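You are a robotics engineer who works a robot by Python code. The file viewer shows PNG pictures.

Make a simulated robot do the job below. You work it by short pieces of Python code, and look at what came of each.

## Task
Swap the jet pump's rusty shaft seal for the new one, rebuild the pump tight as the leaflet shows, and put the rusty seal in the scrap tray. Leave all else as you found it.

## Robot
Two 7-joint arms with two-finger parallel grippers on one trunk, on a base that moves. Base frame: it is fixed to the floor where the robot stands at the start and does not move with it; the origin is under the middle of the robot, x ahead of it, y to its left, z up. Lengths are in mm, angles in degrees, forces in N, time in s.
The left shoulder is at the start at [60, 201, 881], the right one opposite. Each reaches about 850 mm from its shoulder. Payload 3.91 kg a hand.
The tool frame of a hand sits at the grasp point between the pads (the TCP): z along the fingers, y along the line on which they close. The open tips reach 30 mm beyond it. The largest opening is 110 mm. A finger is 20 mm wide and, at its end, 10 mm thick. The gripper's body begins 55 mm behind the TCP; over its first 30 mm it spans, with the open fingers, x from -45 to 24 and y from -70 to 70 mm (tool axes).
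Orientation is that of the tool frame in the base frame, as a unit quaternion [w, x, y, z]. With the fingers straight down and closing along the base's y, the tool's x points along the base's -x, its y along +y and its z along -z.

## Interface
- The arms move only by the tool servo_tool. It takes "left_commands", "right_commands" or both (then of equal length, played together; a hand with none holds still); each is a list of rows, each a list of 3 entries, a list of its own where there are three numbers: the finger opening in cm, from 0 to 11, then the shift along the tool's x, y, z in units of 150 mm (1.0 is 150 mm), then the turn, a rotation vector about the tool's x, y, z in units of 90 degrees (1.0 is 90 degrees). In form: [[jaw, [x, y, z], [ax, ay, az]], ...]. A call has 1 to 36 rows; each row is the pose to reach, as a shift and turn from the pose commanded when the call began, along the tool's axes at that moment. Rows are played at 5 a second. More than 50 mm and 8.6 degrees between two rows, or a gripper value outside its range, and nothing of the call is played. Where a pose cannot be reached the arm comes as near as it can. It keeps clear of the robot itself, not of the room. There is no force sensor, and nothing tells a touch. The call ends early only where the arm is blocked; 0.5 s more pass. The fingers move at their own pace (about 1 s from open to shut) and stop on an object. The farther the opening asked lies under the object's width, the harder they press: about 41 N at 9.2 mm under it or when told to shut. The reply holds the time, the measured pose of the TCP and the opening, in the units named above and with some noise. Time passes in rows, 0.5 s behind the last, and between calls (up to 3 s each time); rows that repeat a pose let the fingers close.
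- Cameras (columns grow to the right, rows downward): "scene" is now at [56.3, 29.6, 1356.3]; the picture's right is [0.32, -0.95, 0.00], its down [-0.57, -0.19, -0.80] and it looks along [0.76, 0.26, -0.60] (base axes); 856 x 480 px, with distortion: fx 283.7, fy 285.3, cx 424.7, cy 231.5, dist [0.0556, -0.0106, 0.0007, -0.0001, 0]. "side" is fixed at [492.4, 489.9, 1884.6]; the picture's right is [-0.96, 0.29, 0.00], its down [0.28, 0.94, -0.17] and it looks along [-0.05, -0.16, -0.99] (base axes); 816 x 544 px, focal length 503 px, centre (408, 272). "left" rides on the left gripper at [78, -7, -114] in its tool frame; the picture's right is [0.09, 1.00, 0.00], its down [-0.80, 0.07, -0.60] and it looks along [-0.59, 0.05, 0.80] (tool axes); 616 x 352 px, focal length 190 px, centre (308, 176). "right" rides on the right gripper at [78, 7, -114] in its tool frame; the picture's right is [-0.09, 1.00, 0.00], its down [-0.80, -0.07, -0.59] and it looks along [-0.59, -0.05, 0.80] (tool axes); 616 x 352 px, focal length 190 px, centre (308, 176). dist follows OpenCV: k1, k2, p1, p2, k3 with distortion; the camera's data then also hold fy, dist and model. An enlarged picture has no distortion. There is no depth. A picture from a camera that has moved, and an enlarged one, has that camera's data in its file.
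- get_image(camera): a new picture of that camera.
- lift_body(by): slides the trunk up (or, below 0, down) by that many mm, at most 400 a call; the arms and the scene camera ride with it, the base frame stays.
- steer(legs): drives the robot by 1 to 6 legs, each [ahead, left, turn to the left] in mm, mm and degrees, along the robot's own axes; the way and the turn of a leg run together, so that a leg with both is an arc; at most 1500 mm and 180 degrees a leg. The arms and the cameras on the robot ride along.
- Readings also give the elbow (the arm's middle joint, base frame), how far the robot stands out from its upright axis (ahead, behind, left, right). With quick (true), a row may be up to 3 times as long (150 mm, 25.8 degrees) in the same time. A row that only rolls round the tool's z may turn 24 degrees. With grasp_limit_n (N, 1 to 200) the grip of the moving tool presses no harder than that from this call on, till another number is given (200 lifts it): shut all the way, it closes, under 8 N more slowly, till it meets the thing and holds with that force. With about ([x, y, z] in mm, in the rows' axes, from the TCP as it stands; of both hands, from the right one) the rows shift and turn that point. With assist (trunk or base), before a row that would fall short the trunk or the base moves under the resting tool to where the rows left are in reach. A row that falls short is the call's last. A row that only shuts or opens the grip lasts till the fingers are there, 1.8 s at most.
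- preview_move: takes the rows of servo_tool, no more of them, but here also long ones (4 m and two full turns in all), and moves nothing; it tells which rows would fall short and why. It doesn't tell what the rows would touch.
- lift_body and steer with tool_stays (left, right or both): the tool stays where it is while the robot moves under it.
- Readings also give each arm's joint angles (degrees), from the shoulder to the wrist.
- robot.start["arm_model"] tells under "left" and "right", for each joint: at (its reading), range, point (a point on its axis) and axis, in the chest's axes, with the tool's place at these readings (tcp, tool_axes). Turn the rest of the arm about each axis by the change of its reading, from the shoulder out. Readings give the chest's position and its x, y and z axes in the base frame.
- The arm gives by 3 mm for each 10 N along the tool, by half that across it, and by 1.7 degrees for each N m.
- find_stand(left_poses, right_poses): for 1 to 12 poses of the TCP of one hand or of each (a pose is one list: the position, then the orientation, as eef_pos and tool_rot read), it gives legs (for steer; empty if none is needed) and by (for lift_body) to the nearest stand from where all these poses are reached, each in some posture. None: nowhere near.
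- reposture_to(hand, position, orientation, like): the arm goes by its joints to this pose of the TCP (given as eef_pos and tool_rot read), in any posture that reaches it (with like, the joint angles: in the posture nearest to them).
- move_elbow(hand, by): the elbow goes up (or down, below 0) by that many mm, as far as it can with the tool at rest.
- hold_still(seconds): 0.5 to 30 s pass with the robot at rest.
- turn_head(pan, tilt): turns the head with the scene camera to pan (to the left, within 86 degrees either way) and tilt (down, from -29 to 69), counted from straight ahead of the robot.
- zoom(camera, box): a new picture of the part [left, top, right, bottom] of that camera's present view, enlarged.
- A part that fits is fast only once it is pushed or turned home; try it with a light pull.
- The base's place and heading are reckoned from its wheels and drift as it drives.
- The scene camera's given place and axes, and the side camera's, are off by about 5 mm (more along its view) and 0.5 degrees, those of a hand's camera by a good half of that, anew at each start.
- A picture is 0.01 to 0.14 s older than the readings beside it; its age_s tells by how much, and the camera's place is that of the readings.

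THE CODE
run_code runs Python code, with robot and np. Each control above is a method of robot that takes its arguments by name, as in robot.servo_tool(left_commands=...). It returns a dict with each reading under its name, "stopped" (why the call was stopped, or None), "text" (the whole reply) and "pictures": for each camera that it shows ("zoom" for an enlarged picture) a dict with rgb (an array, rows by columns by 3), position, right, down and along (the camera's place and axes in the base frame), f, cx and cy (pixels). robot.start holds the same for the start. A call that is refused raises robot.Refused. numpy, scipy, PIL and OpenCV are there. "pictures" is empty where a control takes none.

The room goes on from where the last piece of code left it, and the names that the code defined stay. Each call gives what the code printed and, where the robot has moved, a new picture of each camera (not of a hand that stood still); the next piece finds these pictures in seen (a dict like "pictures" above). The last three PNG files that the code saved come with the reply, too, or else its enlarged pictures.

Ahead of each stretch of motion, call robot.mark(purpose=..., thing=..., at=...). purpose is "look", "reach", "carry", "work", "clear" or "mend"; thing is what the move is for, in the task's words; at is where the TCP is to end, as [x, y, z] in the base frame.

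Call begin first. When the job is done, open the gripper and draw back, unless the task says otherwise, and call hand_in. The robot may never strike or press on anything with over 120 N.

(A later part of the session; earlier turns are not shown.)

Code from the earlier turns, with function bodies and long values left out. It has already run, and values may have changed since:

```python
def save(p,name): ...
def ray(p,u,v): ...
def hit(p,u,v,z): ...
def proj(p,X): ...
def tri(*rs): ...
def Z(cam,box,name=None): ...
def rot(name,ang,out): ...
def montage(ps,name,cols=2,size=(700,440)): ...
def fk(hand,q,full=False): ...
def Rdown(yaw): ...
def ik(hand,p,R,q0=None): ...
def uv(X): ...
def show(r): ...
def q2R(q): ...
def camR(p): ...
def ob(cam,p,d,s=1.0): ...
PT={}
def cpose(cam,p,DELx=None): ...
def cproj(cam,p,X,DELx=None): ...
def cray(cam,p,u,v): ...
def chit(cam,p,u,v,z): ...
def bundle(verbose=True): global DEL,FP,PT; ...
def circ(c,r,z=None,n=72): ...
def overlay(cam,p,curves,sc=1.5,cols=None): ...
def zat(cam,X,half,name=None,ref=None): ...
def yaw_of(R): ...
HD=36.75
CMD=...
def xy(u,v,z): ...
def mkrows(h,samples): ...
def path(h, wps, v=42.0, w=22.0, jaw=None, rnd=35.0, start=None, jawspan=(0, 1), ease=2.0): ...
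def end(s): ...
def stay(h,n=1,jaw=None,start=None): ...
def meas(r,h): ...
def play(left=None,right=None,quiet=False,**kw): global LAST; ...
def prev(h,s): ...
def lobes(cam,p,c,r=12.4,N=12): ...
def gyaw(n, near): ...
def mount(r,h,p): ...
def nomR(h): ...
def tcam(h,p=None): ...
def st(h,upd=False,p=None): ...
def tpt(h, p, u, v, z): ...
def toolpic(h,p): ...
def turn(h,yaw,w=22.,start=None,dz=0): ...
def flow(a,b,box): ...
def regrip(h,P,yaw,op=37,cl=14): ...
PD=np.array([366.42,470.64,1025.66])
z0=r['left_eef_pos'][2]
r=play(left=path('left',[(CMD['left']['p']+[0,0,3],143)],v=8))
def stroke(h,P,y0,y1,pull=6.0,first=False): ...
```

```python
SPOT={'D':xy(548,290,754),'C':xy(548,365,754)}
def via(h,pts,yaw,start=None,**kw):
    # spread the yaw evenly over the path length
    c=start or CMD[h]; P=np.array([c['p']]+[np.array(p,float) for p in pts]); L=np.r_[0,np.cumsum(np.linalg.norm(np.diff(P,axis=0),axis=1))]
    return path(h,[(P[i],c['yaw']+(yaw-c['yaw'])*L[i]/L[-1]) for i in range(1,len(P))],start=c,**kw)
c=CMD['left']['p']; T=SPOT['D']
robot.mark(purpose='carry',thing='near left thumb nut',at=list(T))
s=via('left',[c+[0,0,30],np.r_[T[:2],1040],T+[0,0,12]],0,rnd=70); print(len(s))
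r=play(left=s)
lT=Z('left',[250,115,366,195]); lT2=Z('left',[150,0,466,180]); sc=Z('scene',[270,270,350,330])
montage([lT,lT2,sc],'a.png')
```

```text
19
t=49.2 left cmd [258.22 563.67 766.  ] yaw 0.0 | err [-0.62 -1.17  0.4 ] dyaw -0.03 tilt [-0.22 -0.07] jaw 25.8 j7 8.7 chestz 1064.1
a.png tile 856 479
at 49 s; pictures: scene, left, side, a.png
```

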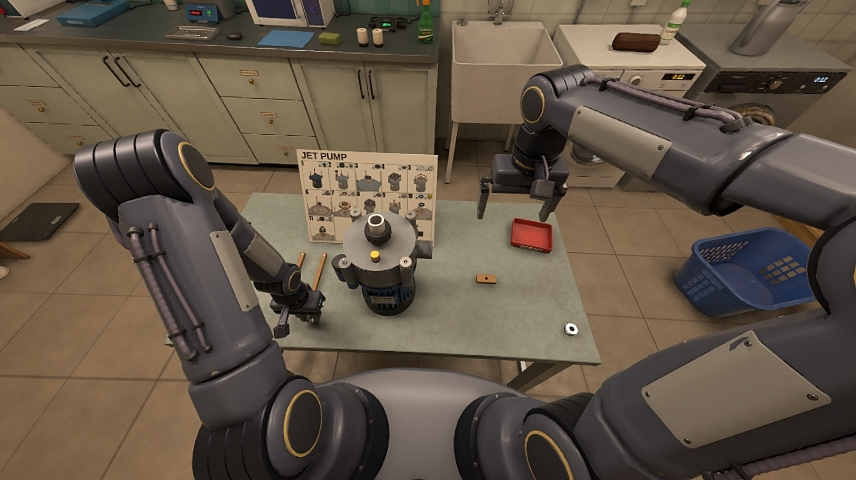

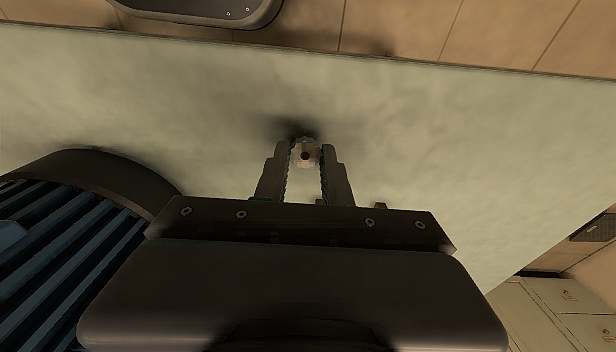

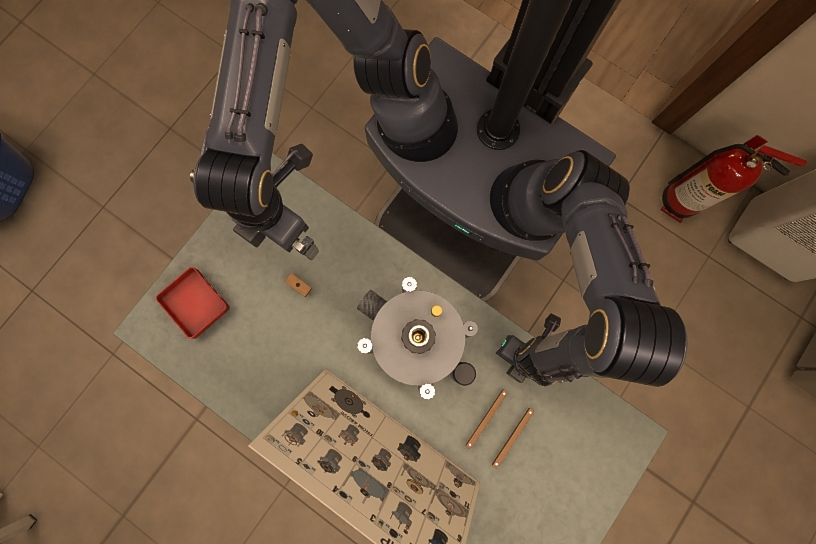

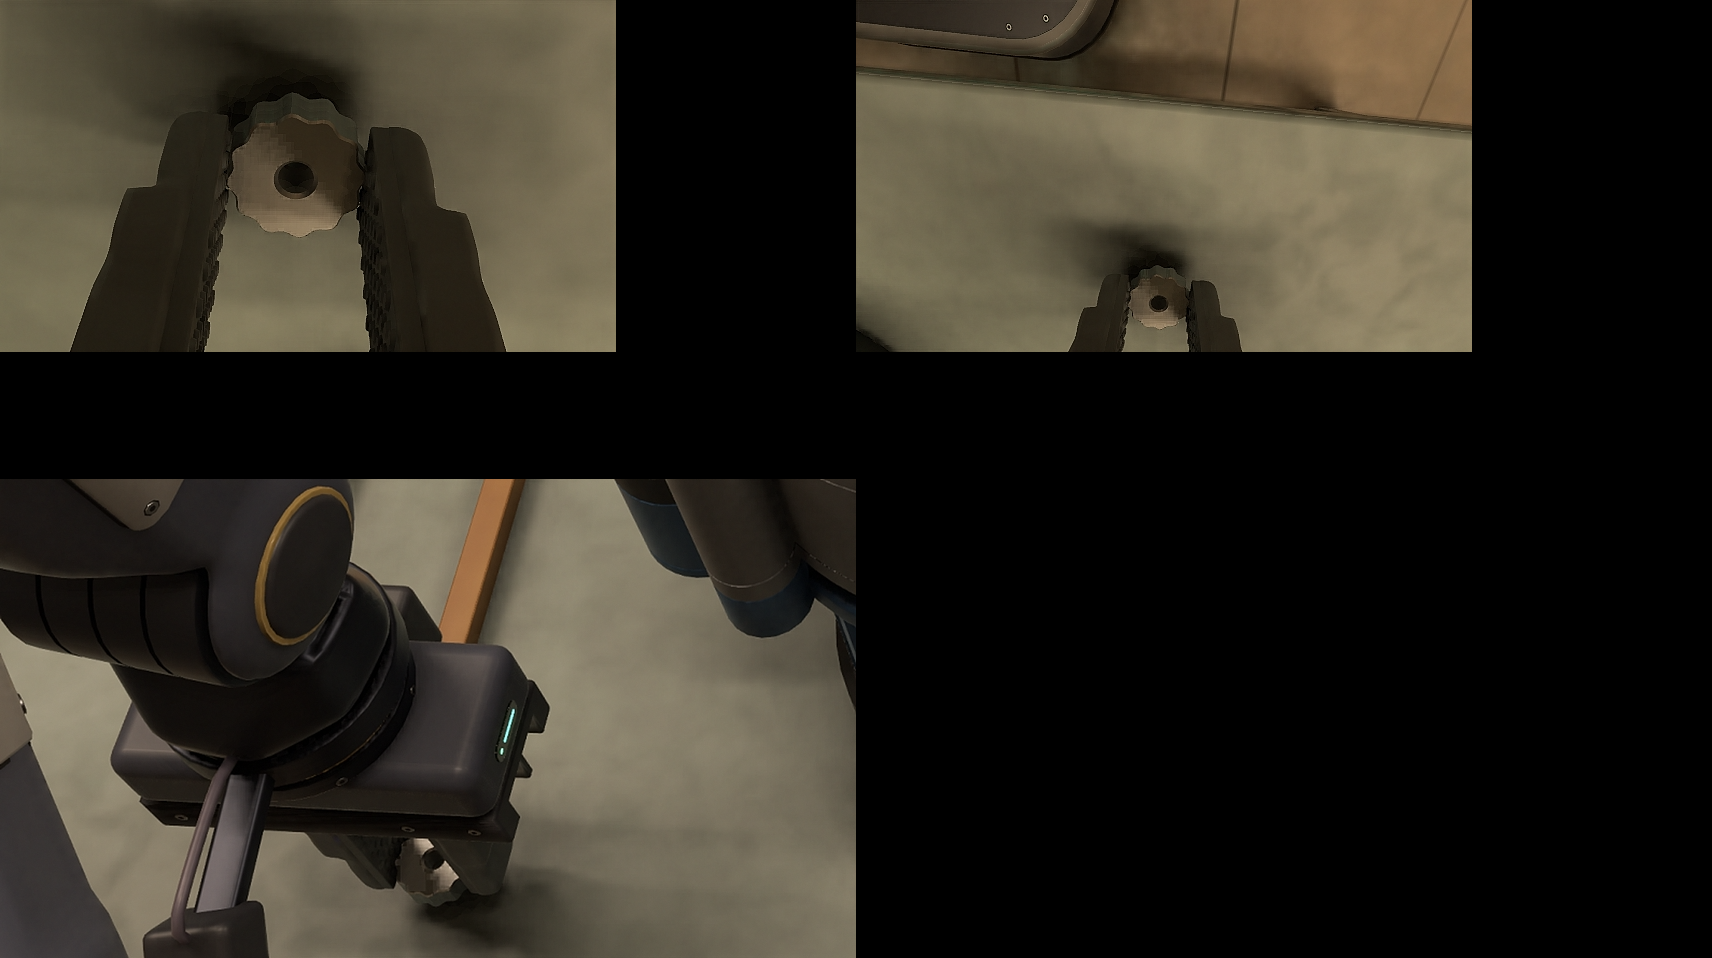

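```python
def down(h,dz,v=6):
    z0=LAST[h+'_eef_pos'][2]
    r=play(**{h:path(h,[(CMD[h]['p']+[0,0,-dz],CMD[h]['yaw'])],v=v,ease=1.0)},quiet=True)
    went=z0-r[h+'_eef_pos'][2]; print(f"down {h} t={r['clock']} asked {dz} went {went:.1f} cmdz {CMD[h]['p'][2]:.1f} err {np.array(r[h+'_eef_pos'])-CMD[h]['p']} jaw {r[h+'_gripper_width']}"); return dz-went
short=down('left',15.5)
lT3=Z('left',[250,115,366,195]); sc=Z('scene',[290,300,335,330]); montage([lT3,sc],'a.png')
```

```text
down left t=50.3 asked 15.5 went 10.9 cmdz 750.5 err [-0.52 -1.27  5.  ] jaw 25.8
a.png tile 856 479
at 50 s; pictures: scene, left, side, a.png
```

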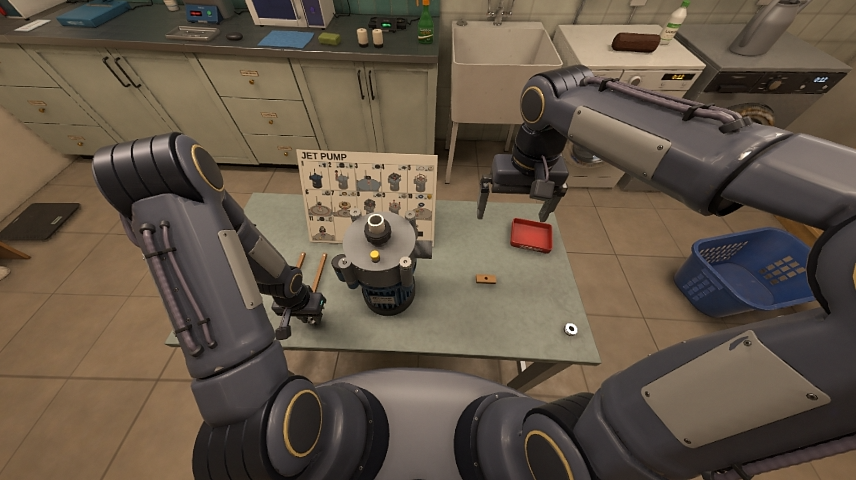

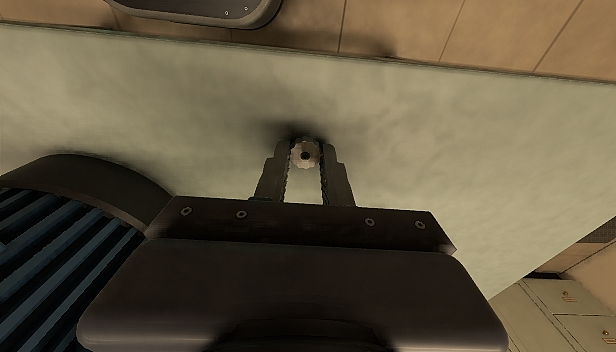

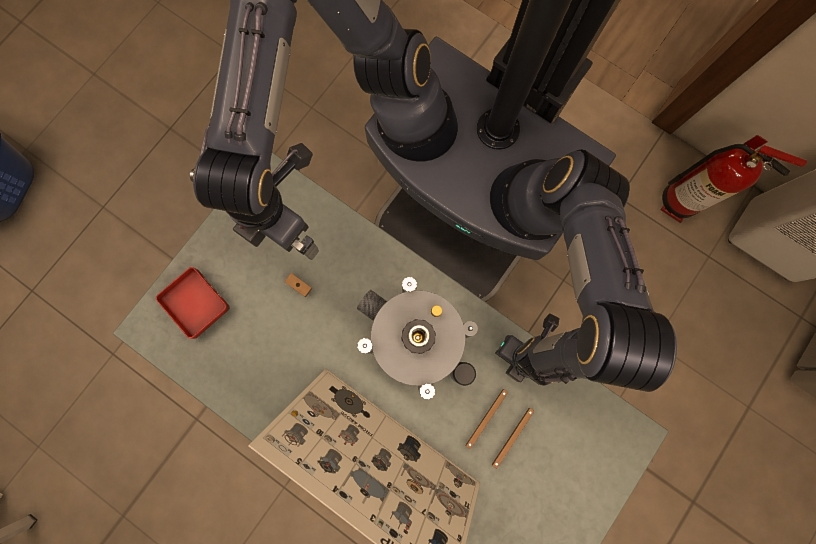

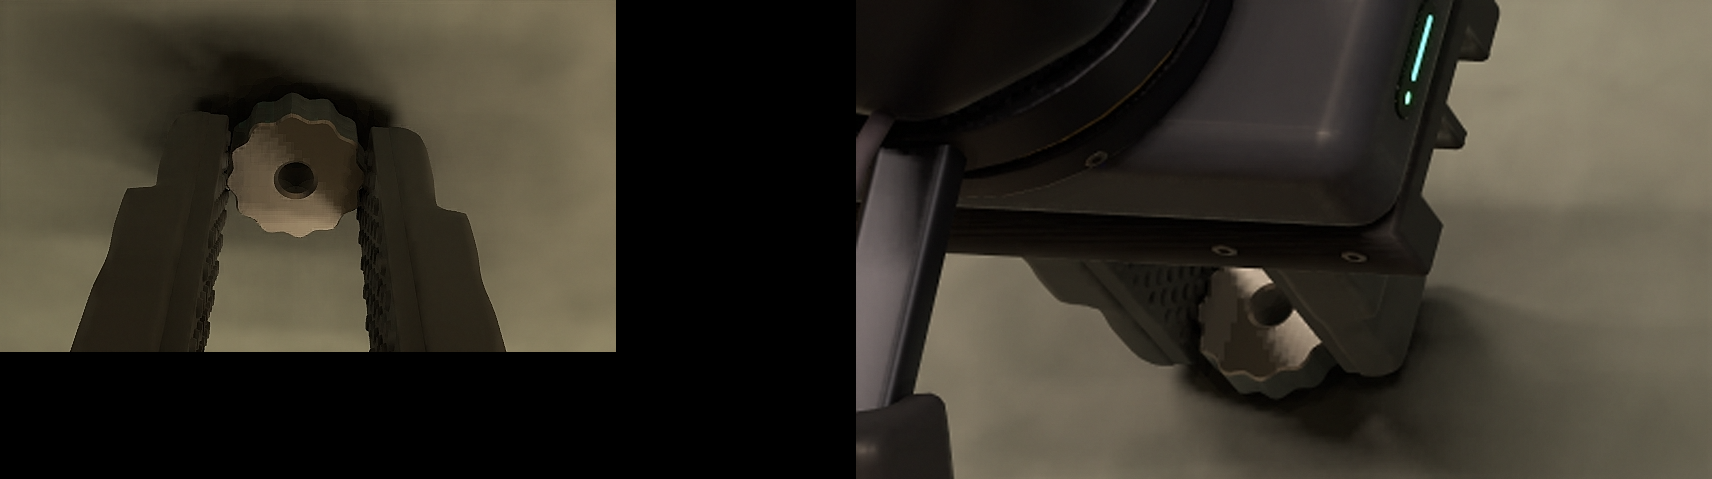

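```python
SPOT['D'][2]=755.0; SPOT['C'][2]=755.0
PC=np.r_[PT['C'][:2]+(PD[:2]-PT['D'][:2])*0.5,PD[2]]
robot.mark(purpose='clear',thing='near left thumb nut',at=list(SPOT['D']))
r=play(left=[(SPOT['D']-[0,0,.4],0,14),(SPOT['D']-[0,0,.4],0,38)])
lT4=Z('left',[250,115,366,195])
robot.mark(purpose='reach',thing='far left thumb nut',at=list(PC))
s=via('left',[SPOT['D']+[0,0,60],xy(625,295,1075),PC+[0,0,45],PC+[0,0,22]],-180,rnd=70); print(len(s))
r=play(left=s)
lC1=Z('left',[250,105,366,185])
montage([lT4,overlay('left',toolpic('left',lC1),[circ([0,0,43.5],13),np.array([0,0,43.5])],1.5)],'a.png')
```

```text
t=51.1 left cmd [258.22 563.67 754.6 ] yaw 0.0 | err [-1.12 -0.47  1.3 ] dyaw 0.08 tilt [-0.22 -0.07] jaw 37.5 j7 9.0 chestz 1063.3
24
t=56.3 left cmd [ 470.58  549.41 1047.66] yaw -180.0 | err [ 0.32 -0.41  0.94] dyaw -0.03 tilt [-0.22 -0.07] jaw 37.5 j7 -149.7 chestz 1063.3
a.png tile 924 528
at 56 s; pictures: scene, left, side, a.png
```

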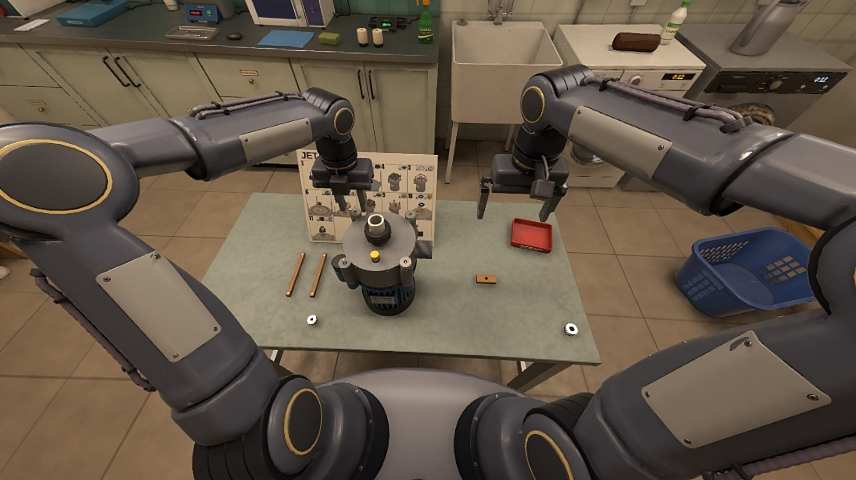

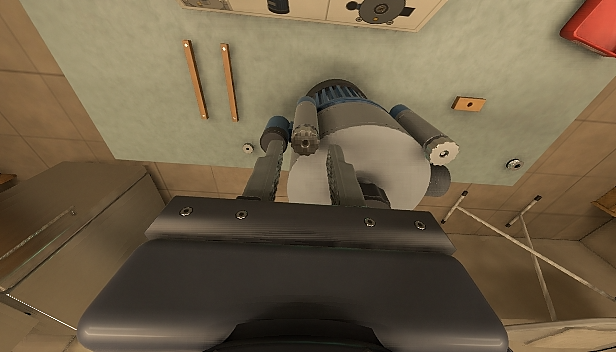

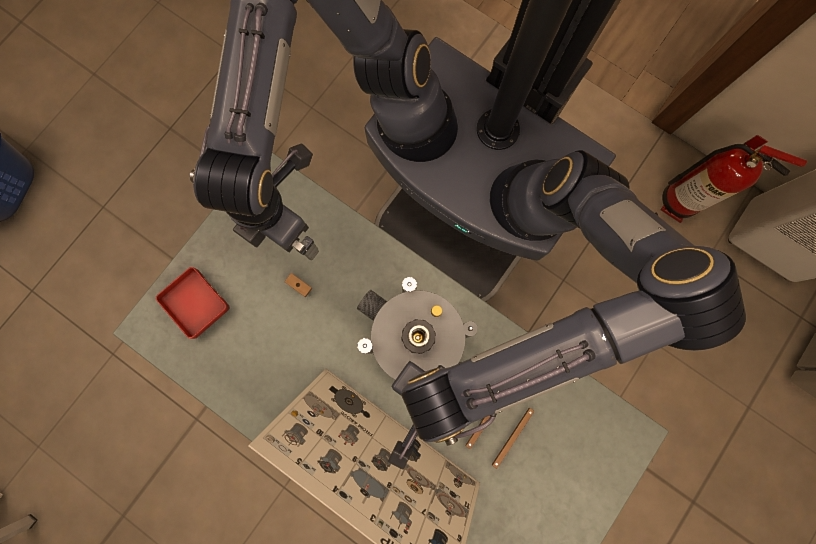

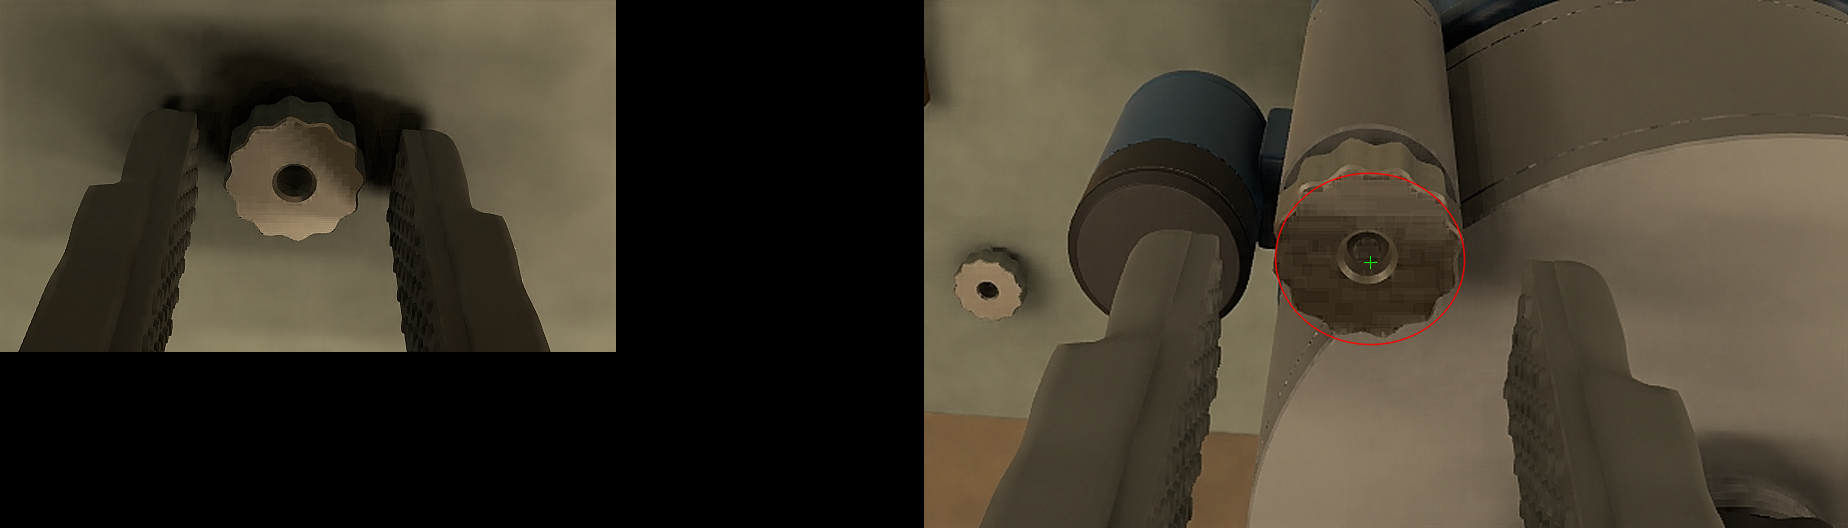

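```python
def corr(h,p,u,v,z):
    t=tpt(h,p,u,v,z); d=Rdown(HD+CMD[h]['yaw'])@np.array([t[0],t[1],0]); print('tool',t,'base',d); return d
d=corr('left',lC1,295.3,171,43.7)
PC=PC+d*0.8; print(PC)
s=path('left',[(PC,-180)],v=10,ease=1.0); s+=stay('left',1,jaw=14,start=end(s))
r=play(left=s); lC2=Z('left',[250,115,366,195])
robot.mark(purpose='work',thing='far left thumb nut',at=list(PC))
stroke('left',PC,-180,140,pull=1.2,first=True)
stroke('left',PC+[0,0,1.0],-190,140,pull=1.2)
stroke('left',PC+[0,0,2.0],-190,140,pull=1.2)
lC3=Z('left',[250,115,366,195])
rise=stroke('left',PC+[0,0,3.2],-100,15,pull=6)
lC4=Z('left',[250,115,366,195])
montage([lC2,lC3,lC4],'a.png',3)
```

```text
tool [ 0.69 -0.39 43.7 ] base [0.32 0.73 0.  ]
[ 470.83  550.   1025.66]
t=58.3 left cmd [ 470.83  550.   1025.66] yaw -180.0 | err [-1.73 -0.4   1.34] dyaw -0.03 tilt [0.11 0.04] jaw 25.7 j7 -148.7 chestz 1063.3
stroke left t=62.1 jaw 25.7->25.7 rise 0.8 z 1027.8 err [-0.63  0.7   0.94] j7 146.8
stroke left t=70.4 jaw 24.7->24.3 rise 1.0 z 1028.2 err [-0.93  0.3   0.34] j7 147.4
stroke left t=78.9 jaw 25.4->25.4 rise 1.3 z 1029.7 err [-0.13  0.8   0.84] j7 146.8
stroke left t=84.8 jaw 25.8->25.8 rise 6.3 z 1036.4 err [0.57 0.3  1.54] j7 32.9
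a.png tile 616 352
at 85 s; pictures: scene, left, side, a.png
```

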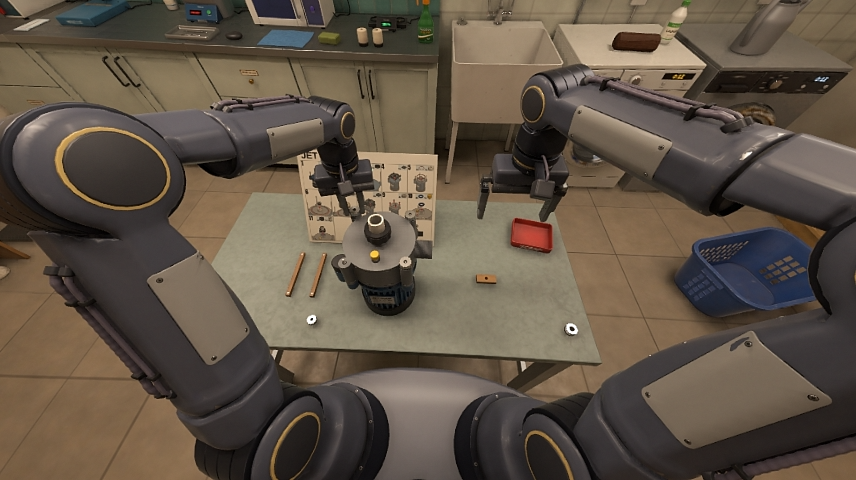

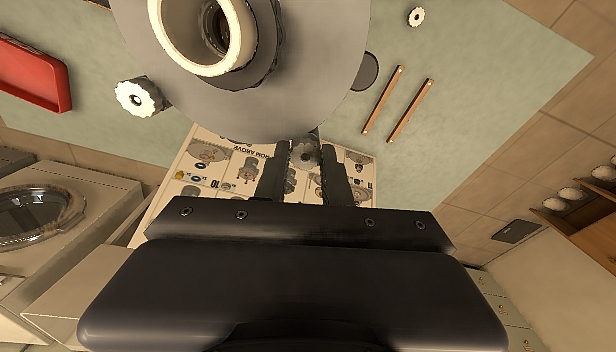

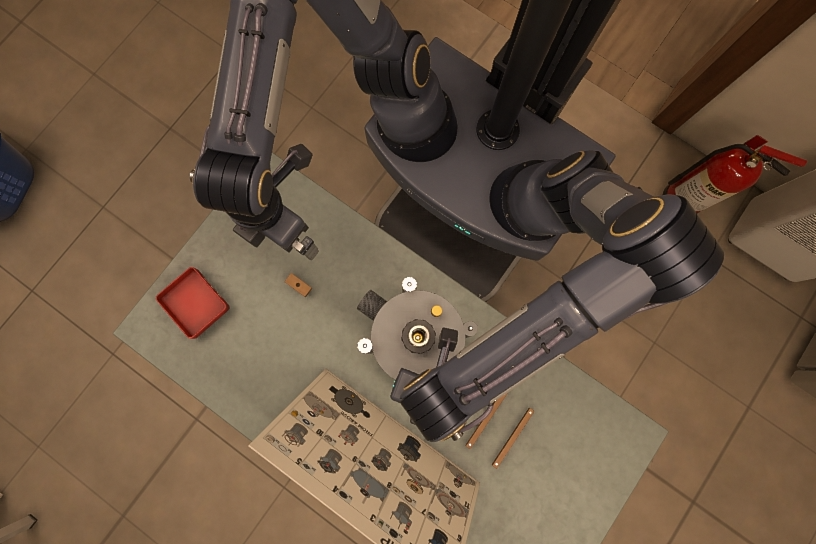

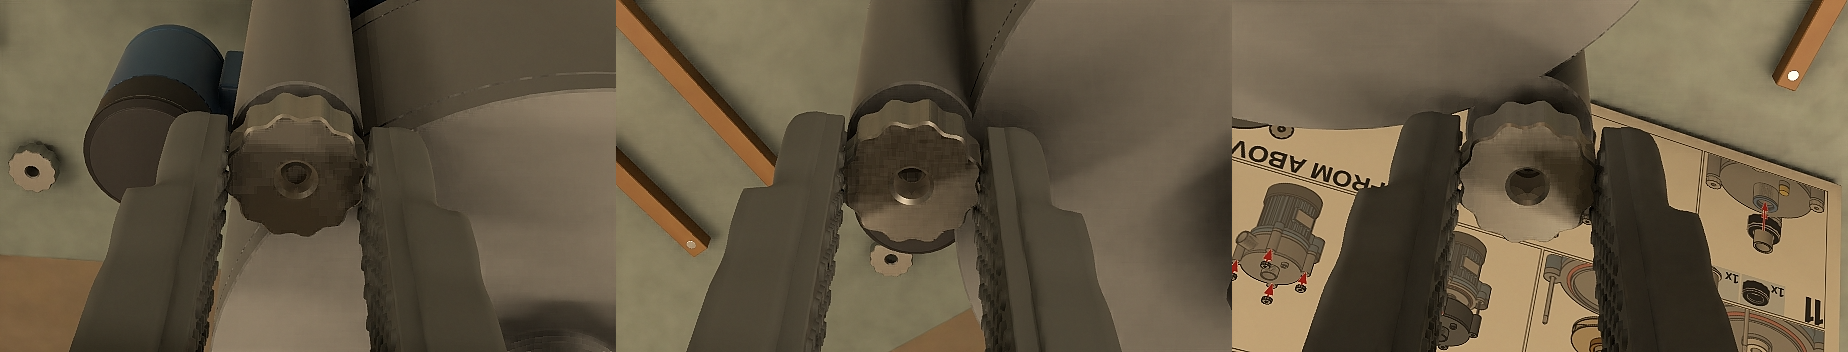

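```python
c=CMD['left']['p']; T=SPOT['C']
sl=via('left',[c+[0,0,35],xy(600,345,1030),np.r_[T[:2],900],T+[0,0,12]],0,rnd=70)
sl+=path('left',[(T-[0,0,1.2],0)],v=6,ease=1.0,start=end(sl))
PB=np.r_[PT['B'][:2]+[0,-0.6],1026.2]
sr=via('right',[PB+[40,-50,55],PB+[0,0,45],PB+[0,0,22]],-120,jaw=38,jawspan=(0,0.01))
print(len(sl),len(sr),prev('right',sr+path('right',[(PB,-120)],start=end(sr))+path('right',[(PB,210)],w=23,start={'p':PB,'yaw':-120,'jaw':38})))
sr=stay('right',3)+sr
robot.mark(purpose='carry',thing='far left thumb nut',at=list(T))
r=play(left=sl,right=sr)
lC5=Z('left',[250,115,366,195]); rB1=Z('right',[250,105,366,185])
montage([lC5,overlay('right',toolpic('right',rB1),[circ([0,0,43.5],13),np.array([0,0,43.5])],1.5)],'a.png')
```

```text
17 16 every row is in reach
t=89.9 left cmd [212.56 623.18 753.8 ] yaw 0.0 | err [-2.56 -0.68  1.5 ] dyaw 0.08 tilt [-0.04  0.11] jaw 25.8 j7 -16.5 chestz 1062.4
t=89.9 right cmd [ 550.27  444.38 1048.2 ] yaw -120.0 | err [0.03 0.52 1.5 ] dyaw 0.06 tilt [ 0.17 -0.15] jaw 38.0 j7 154.0 chestz 1062.4
a.png tile 924 528
at 90 s; pictures: scene, right, left, side, a.png
```

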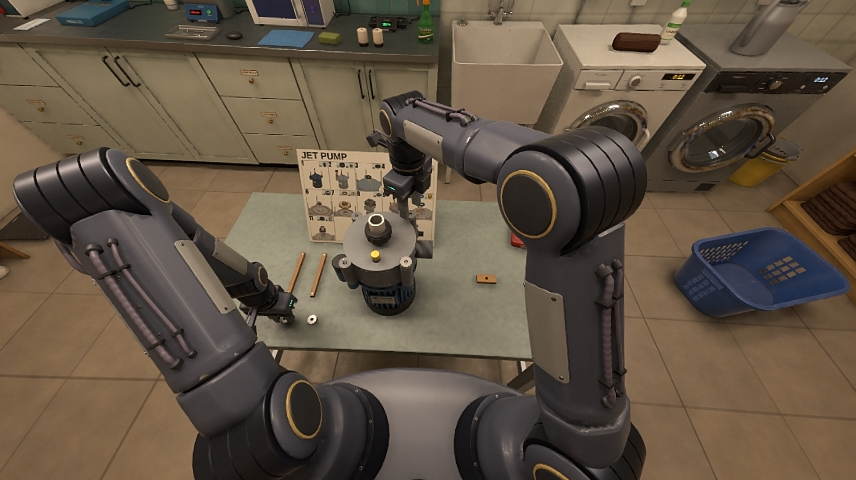

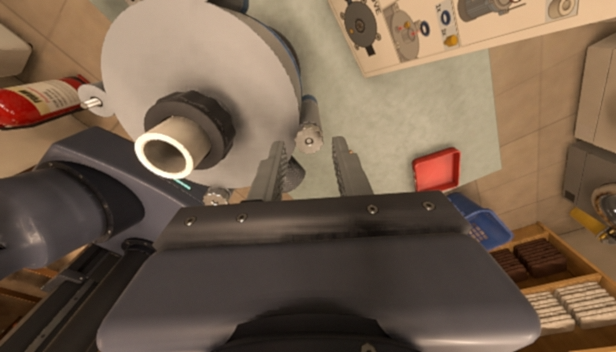

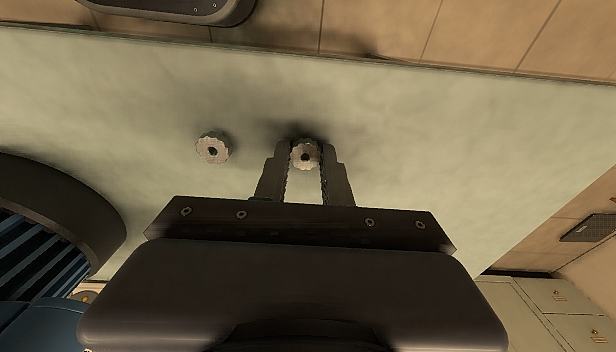

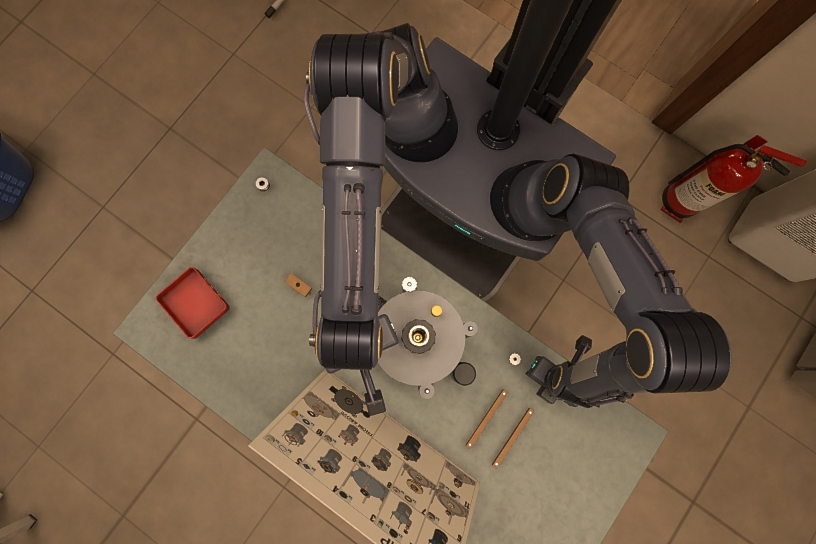

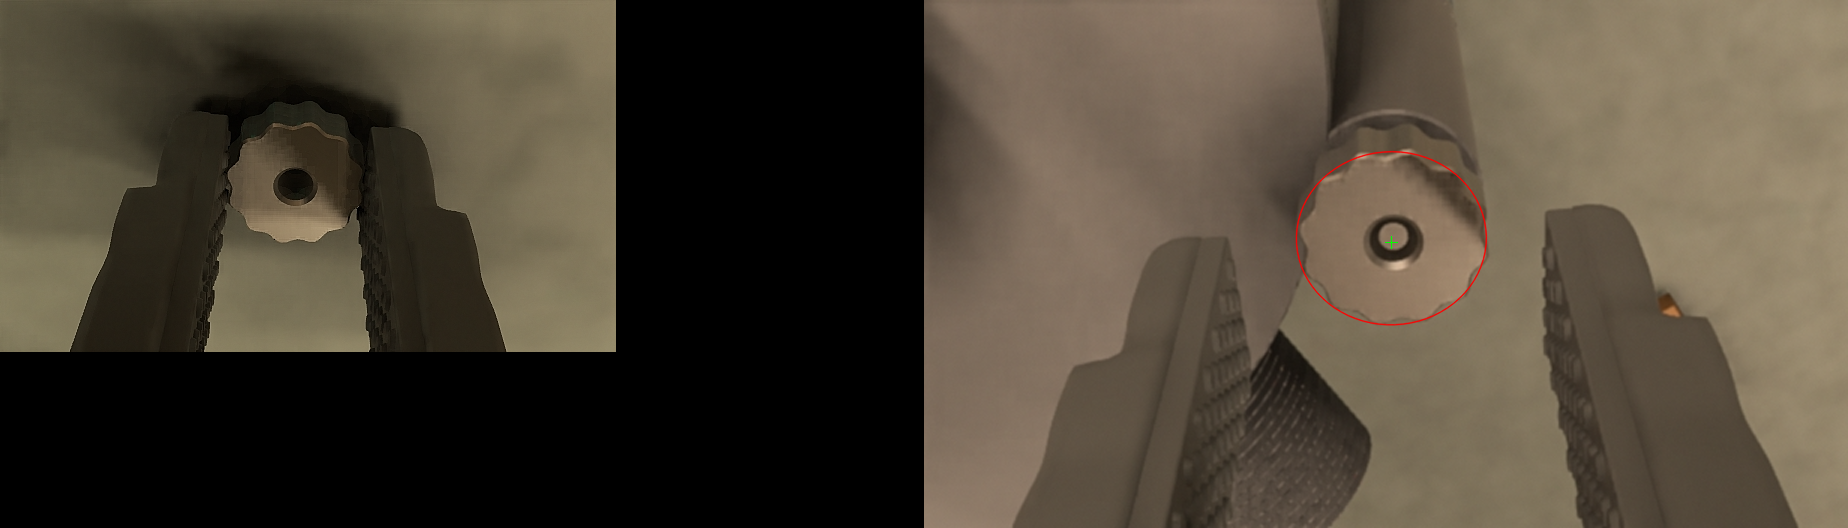

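```python
d=corr('right',rB1,(1393.5-924)/1.5,242/1.5,43.7)
PB=PB+d*0.8; print(PB)
s=path('right',[(PB,-120)],v=10,ease=1.0); s+=stay('right',1,jaw=14,start=end(s))
robot.mark(purpose='reach',thing='far right thumb nut',at=list(PB))
SPOT['C'][2]=754.3
r=play(left=[(SPOT['C'],0,38)],right=s); rB2=Z('right',[250,115,366,195]); lC6=Z('left',[250,115,366,195])
robot.mark(purpose='work',thing='far right thumb nut',at=list(PB))
stroke('right',PB,-120,195,pull=1.0,first=True)
stroke('right',PB+[0,0,0.9],-120,195,pull=1.0)
rB3=Z('right',[250,115,366,195])
stroke('right',PB+[0,0,1.8],-120,195,pull=1.0)
rise=stroke('right',PB+[0,0,2.7],40,195,pull=6)
rB4=Z('right',[250,115,366,195])
montage([rB2,rB3,rB4,lC6],'a.png',2)
```

```text
tool [-0.22  0.38 43.7 ] base [ 0.4  -0.17  0.  ]
[ 550.59  444.24 1026.2 ]
t=91.7 left cmd [212.56 623.18 754.3 ] yaw 0.0 | err [-0.76 -1.68  2.5 ] dyaw 0.08 tilt [-0.11 -0.04] jaw 37.3 j7 -16.5 chestz 1062.4
t=91.7 right cmd [ 550.59  444.24 1026.2 ] yaw -120.0 | err [-0.09  1.26 -1.  ] dyaw 0.06 tilt [ 0.26 -0.23] jaw 24.9 j7 154.0 chestz 1062.4
stroke right t=95.3 jaw 24.9->24.2 rise 2.3 z 1027.5 err [-0.49  1.66  0.3 ] j7 -133.9
stroke right t=103.6 jaw 24.2->24.3 rise 0.4 z 1027.7 err [ 0.21  1.66 -0.4 ] j7 -133.8
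stroke right t=112.2 jaw 24.1->24.1 rise 1.9 z 1029.5 err [-1.19  0.16  0.5 ] j7 -133.7
stroke right t=117.7 jaw 25.7->25.7 rise 4.9 z 1034.6 err [ 0.41  0.76 -0.3 ] j7 -133.6
a.png tile 616 352
at 118 s; pictures: scene, right, left, side, a.png
```

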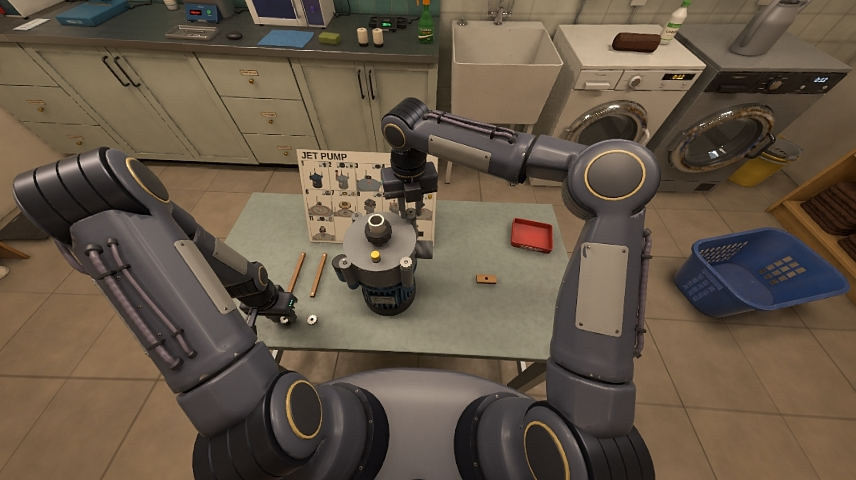

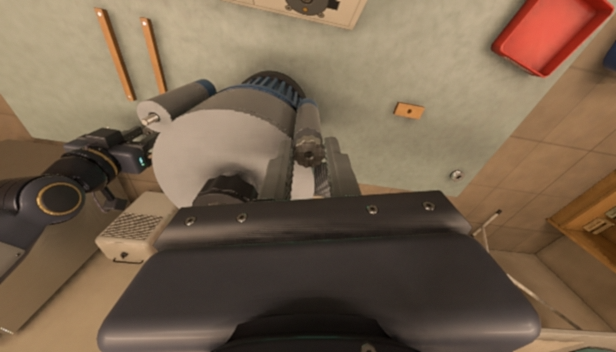

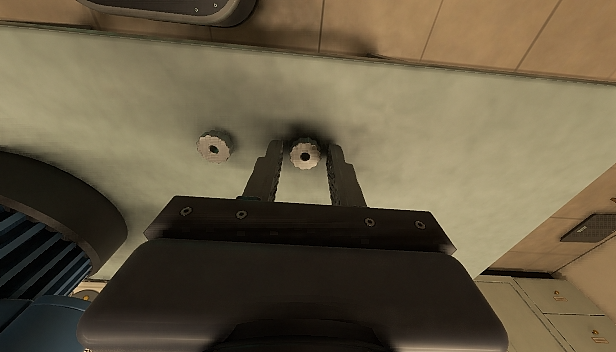

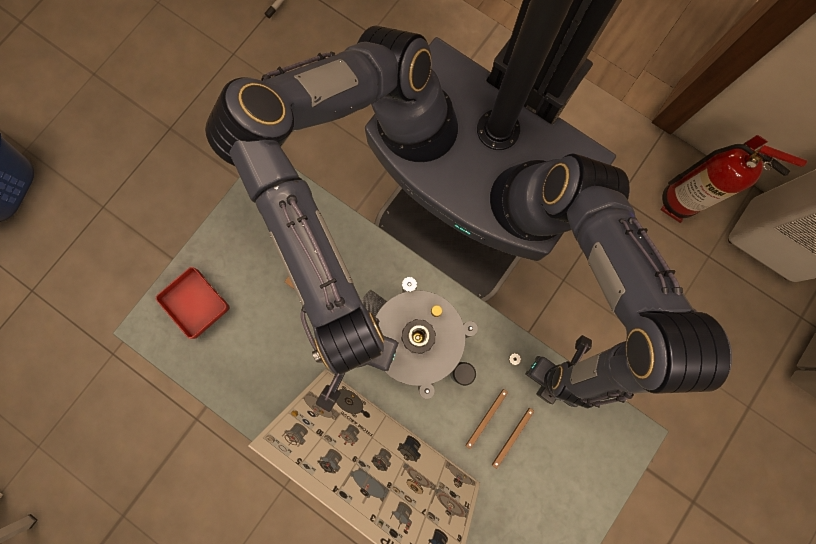

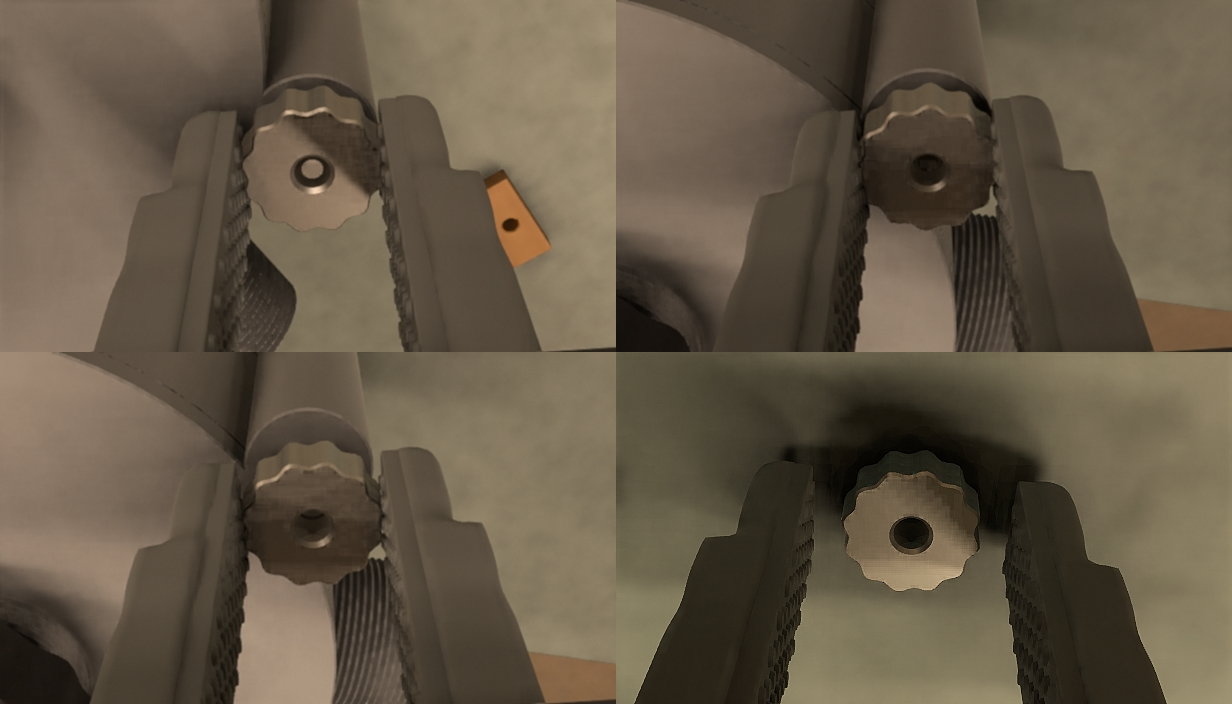

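```python
SPOT['B']=xy(570,-225,755); SPOT['A']=xy(570,-150,755)
c=CMD['right']['p']; T=SPOT['B']
robot.mark(purpose='carry',thing='far right thumb nut',at=list(T))
s=via('right',[c+[0,0,35],xy(630,-190,1030),np.r_[T[:2],900],T+[0,0,10]],90,rnd=70); print(len(s))
r=play(right=s)
short=down('right',12.5)
rB5=Z('right',[250,115,366,195],'a.png')
```

```text
15
t=121.9 right cmd [589.18 168.49 765.  ] yaw 90.0 | err [ 0.62 -0.59  0.  ] dyaw -0.24 tilt [-0.15 -0.05] jaw 25.7 j7 -16.8 chestz 1063.6
down right t=122.9 asked 12.5 went 9.8 cmdz 752.5 err [-0.28 -0.39  2.7 ] jaw 25.7
at 123 s; pictures: scene, right, side, a.png
```

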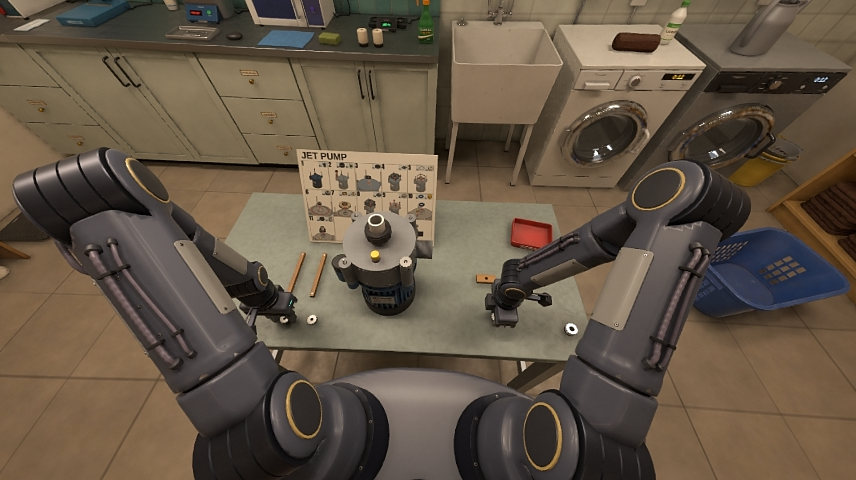

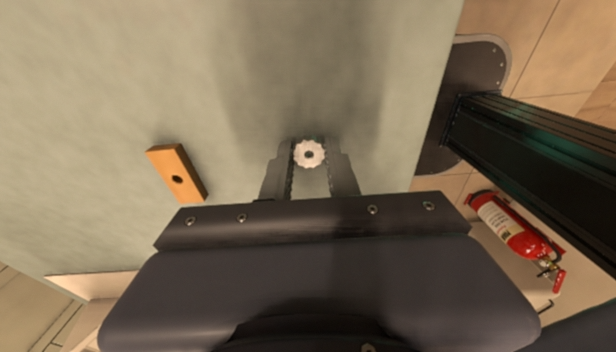

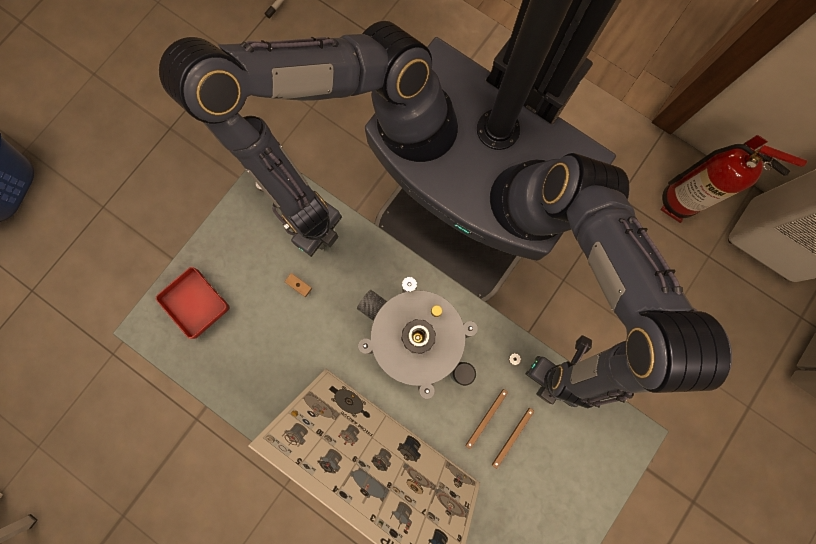

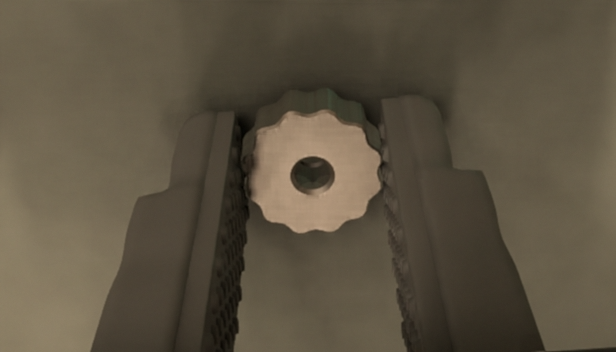

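```python
SPOT['B'][2]=754.8; SPOT['A'][2]=754.8
PA=np.r_[PT['A'][:2]+(PB[:2]-PT['B'][:2]),PB[2]]
s=[(SPOT['B'],90,14),(SPOT['B'],90,38)]
s2_=via('right',[SPOT['B']+[0,0,60],xy(590,-170,1075),PA+[0,0,45],PA+[0,0,22]],-105,rnd=70,start=end(s)); print(len(s2_))
e=end(s2_); t1=path('right',[(PA,-105)],start=e,v=30); 
chk=s2_[2::3]+t1+path('right',[(PA,262)],w=40,start=end(t1))
pv=prev('right',chk); print(len(chk),pv)
robot.mark(purpose='clear',thing='far right thumb nut',at=list(SPOT['B']))
play(right=s); rB6=Z('right',[250,115,366,195])
robot.mark(purpose='reach',thing='near right thumb nut',at=list(PA))
r=play(right=s2_)
rA1=Z('right',[250,105,366,185])
montage([rB6,overlay('right',toolpic('right',rA1),[circ([0,0,43.7],13),np.array([0,0,43.7])],1.5)],'a.png')
```

```text
25
21 every row is in reach
t=123.8 right cmd [589.18 168.49 754.8 ] yaw 90.0 | err [ 0.22 -0.19 -0.9 ] dyaw -0.24 tilt [-0.05 -0.1 ] jaw 37.6 j7 -14.2 chestz 1063.6
t=129.8 right cmd [ 446.34  364.91 1048.2 ] yaw -105.0 | err [ 1.26 -0.11 -0.5 ] dyaw -0.15 tilt [-0.13 -0.19] jaw 37.6 j7 163.3 chestz 1062.4
a.png tile 924 528
at 130 s; pictures: scene, right, side, a.png
```

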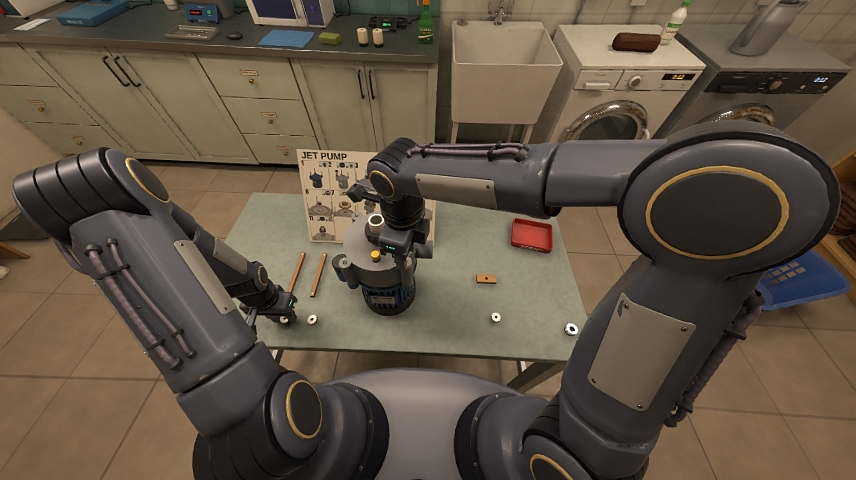

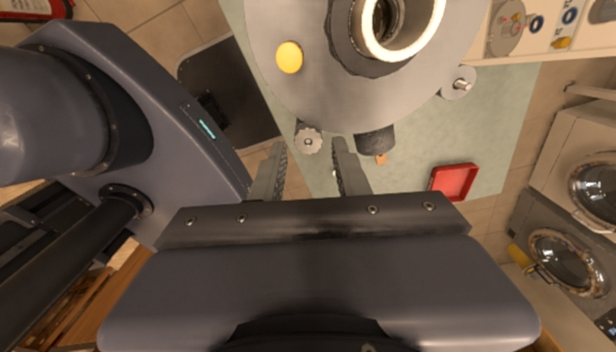

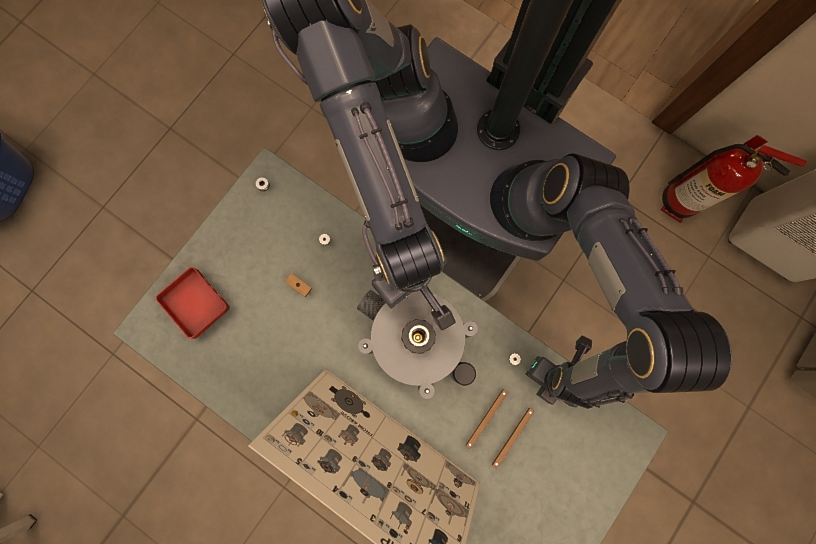

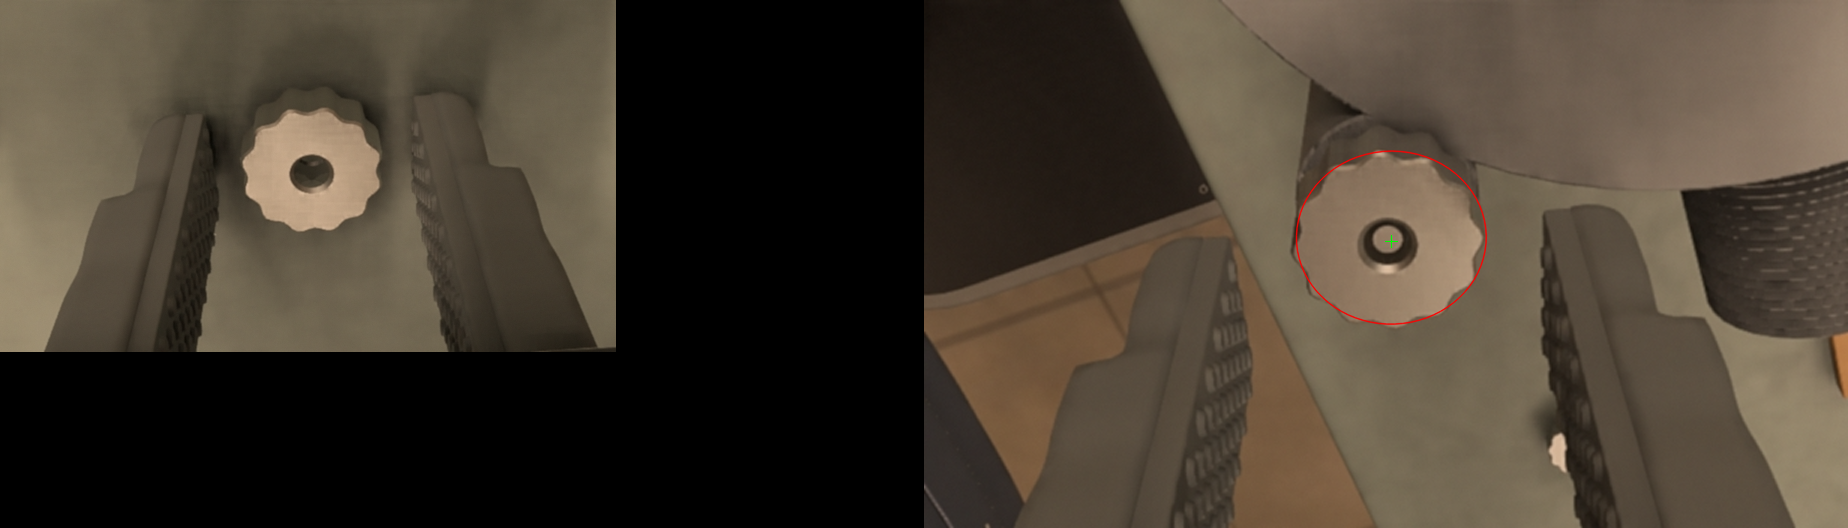

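```python
d=corr('right',rA1,(1387.5-924)/1.5,245.5/1.5,43.7)
PA=PA+d*0.8; print(PA)
s=path('right',[(PA,-105)],v=10,ease=1.0); s+=stay('right',1,jaw=14,start=end(s))
r=play(right=s); rA2=Z('right',[250,115,366,195])
robot.mark(purpose='work',thing='near right thumb nut',at=list(PA))
stroke('right',PA,-105,255,pull=1.0,first=True); rA3=Z('right',[250,115,366,195]); print(LAST['right_joint angles'],LAST['right_elbow'],meas(LAST,'right'))
montage([rA2,rA3],'a.png',2)
```

```text
tool [-0.67 -0.49 43.7 ] base [-0.2  -0.81  0.  ]
[ 446.18  364.26 1026.2 ]
t=131.5 right cmd [ 446.18  364.26 1026.2 ] yaw -105.0 | err [-0.68  0.64  0.1 ] dyaw -0.15 tilt [-0.19 -0.28] jaw 24.9 j7 163.9 chestz 1062.4
stroke right t=135.3 jaw 24.9->24.2 rise 0.4 z 1026.7 err [-0.88  1.94 -0.5 ] j7 -163.0
[1.8, 64.4, 79.2, 99.3, -65.0, 96.5, -163.0] [637.6, 119.6, 1197.0] (array([ 445.3,  366.2, 1026.7]), np.float64(254.8525439819748), array([ 0.06, -0.32]))
a.png tile 616 352
at 135 s; pictures: scene, right, side, a.png
```

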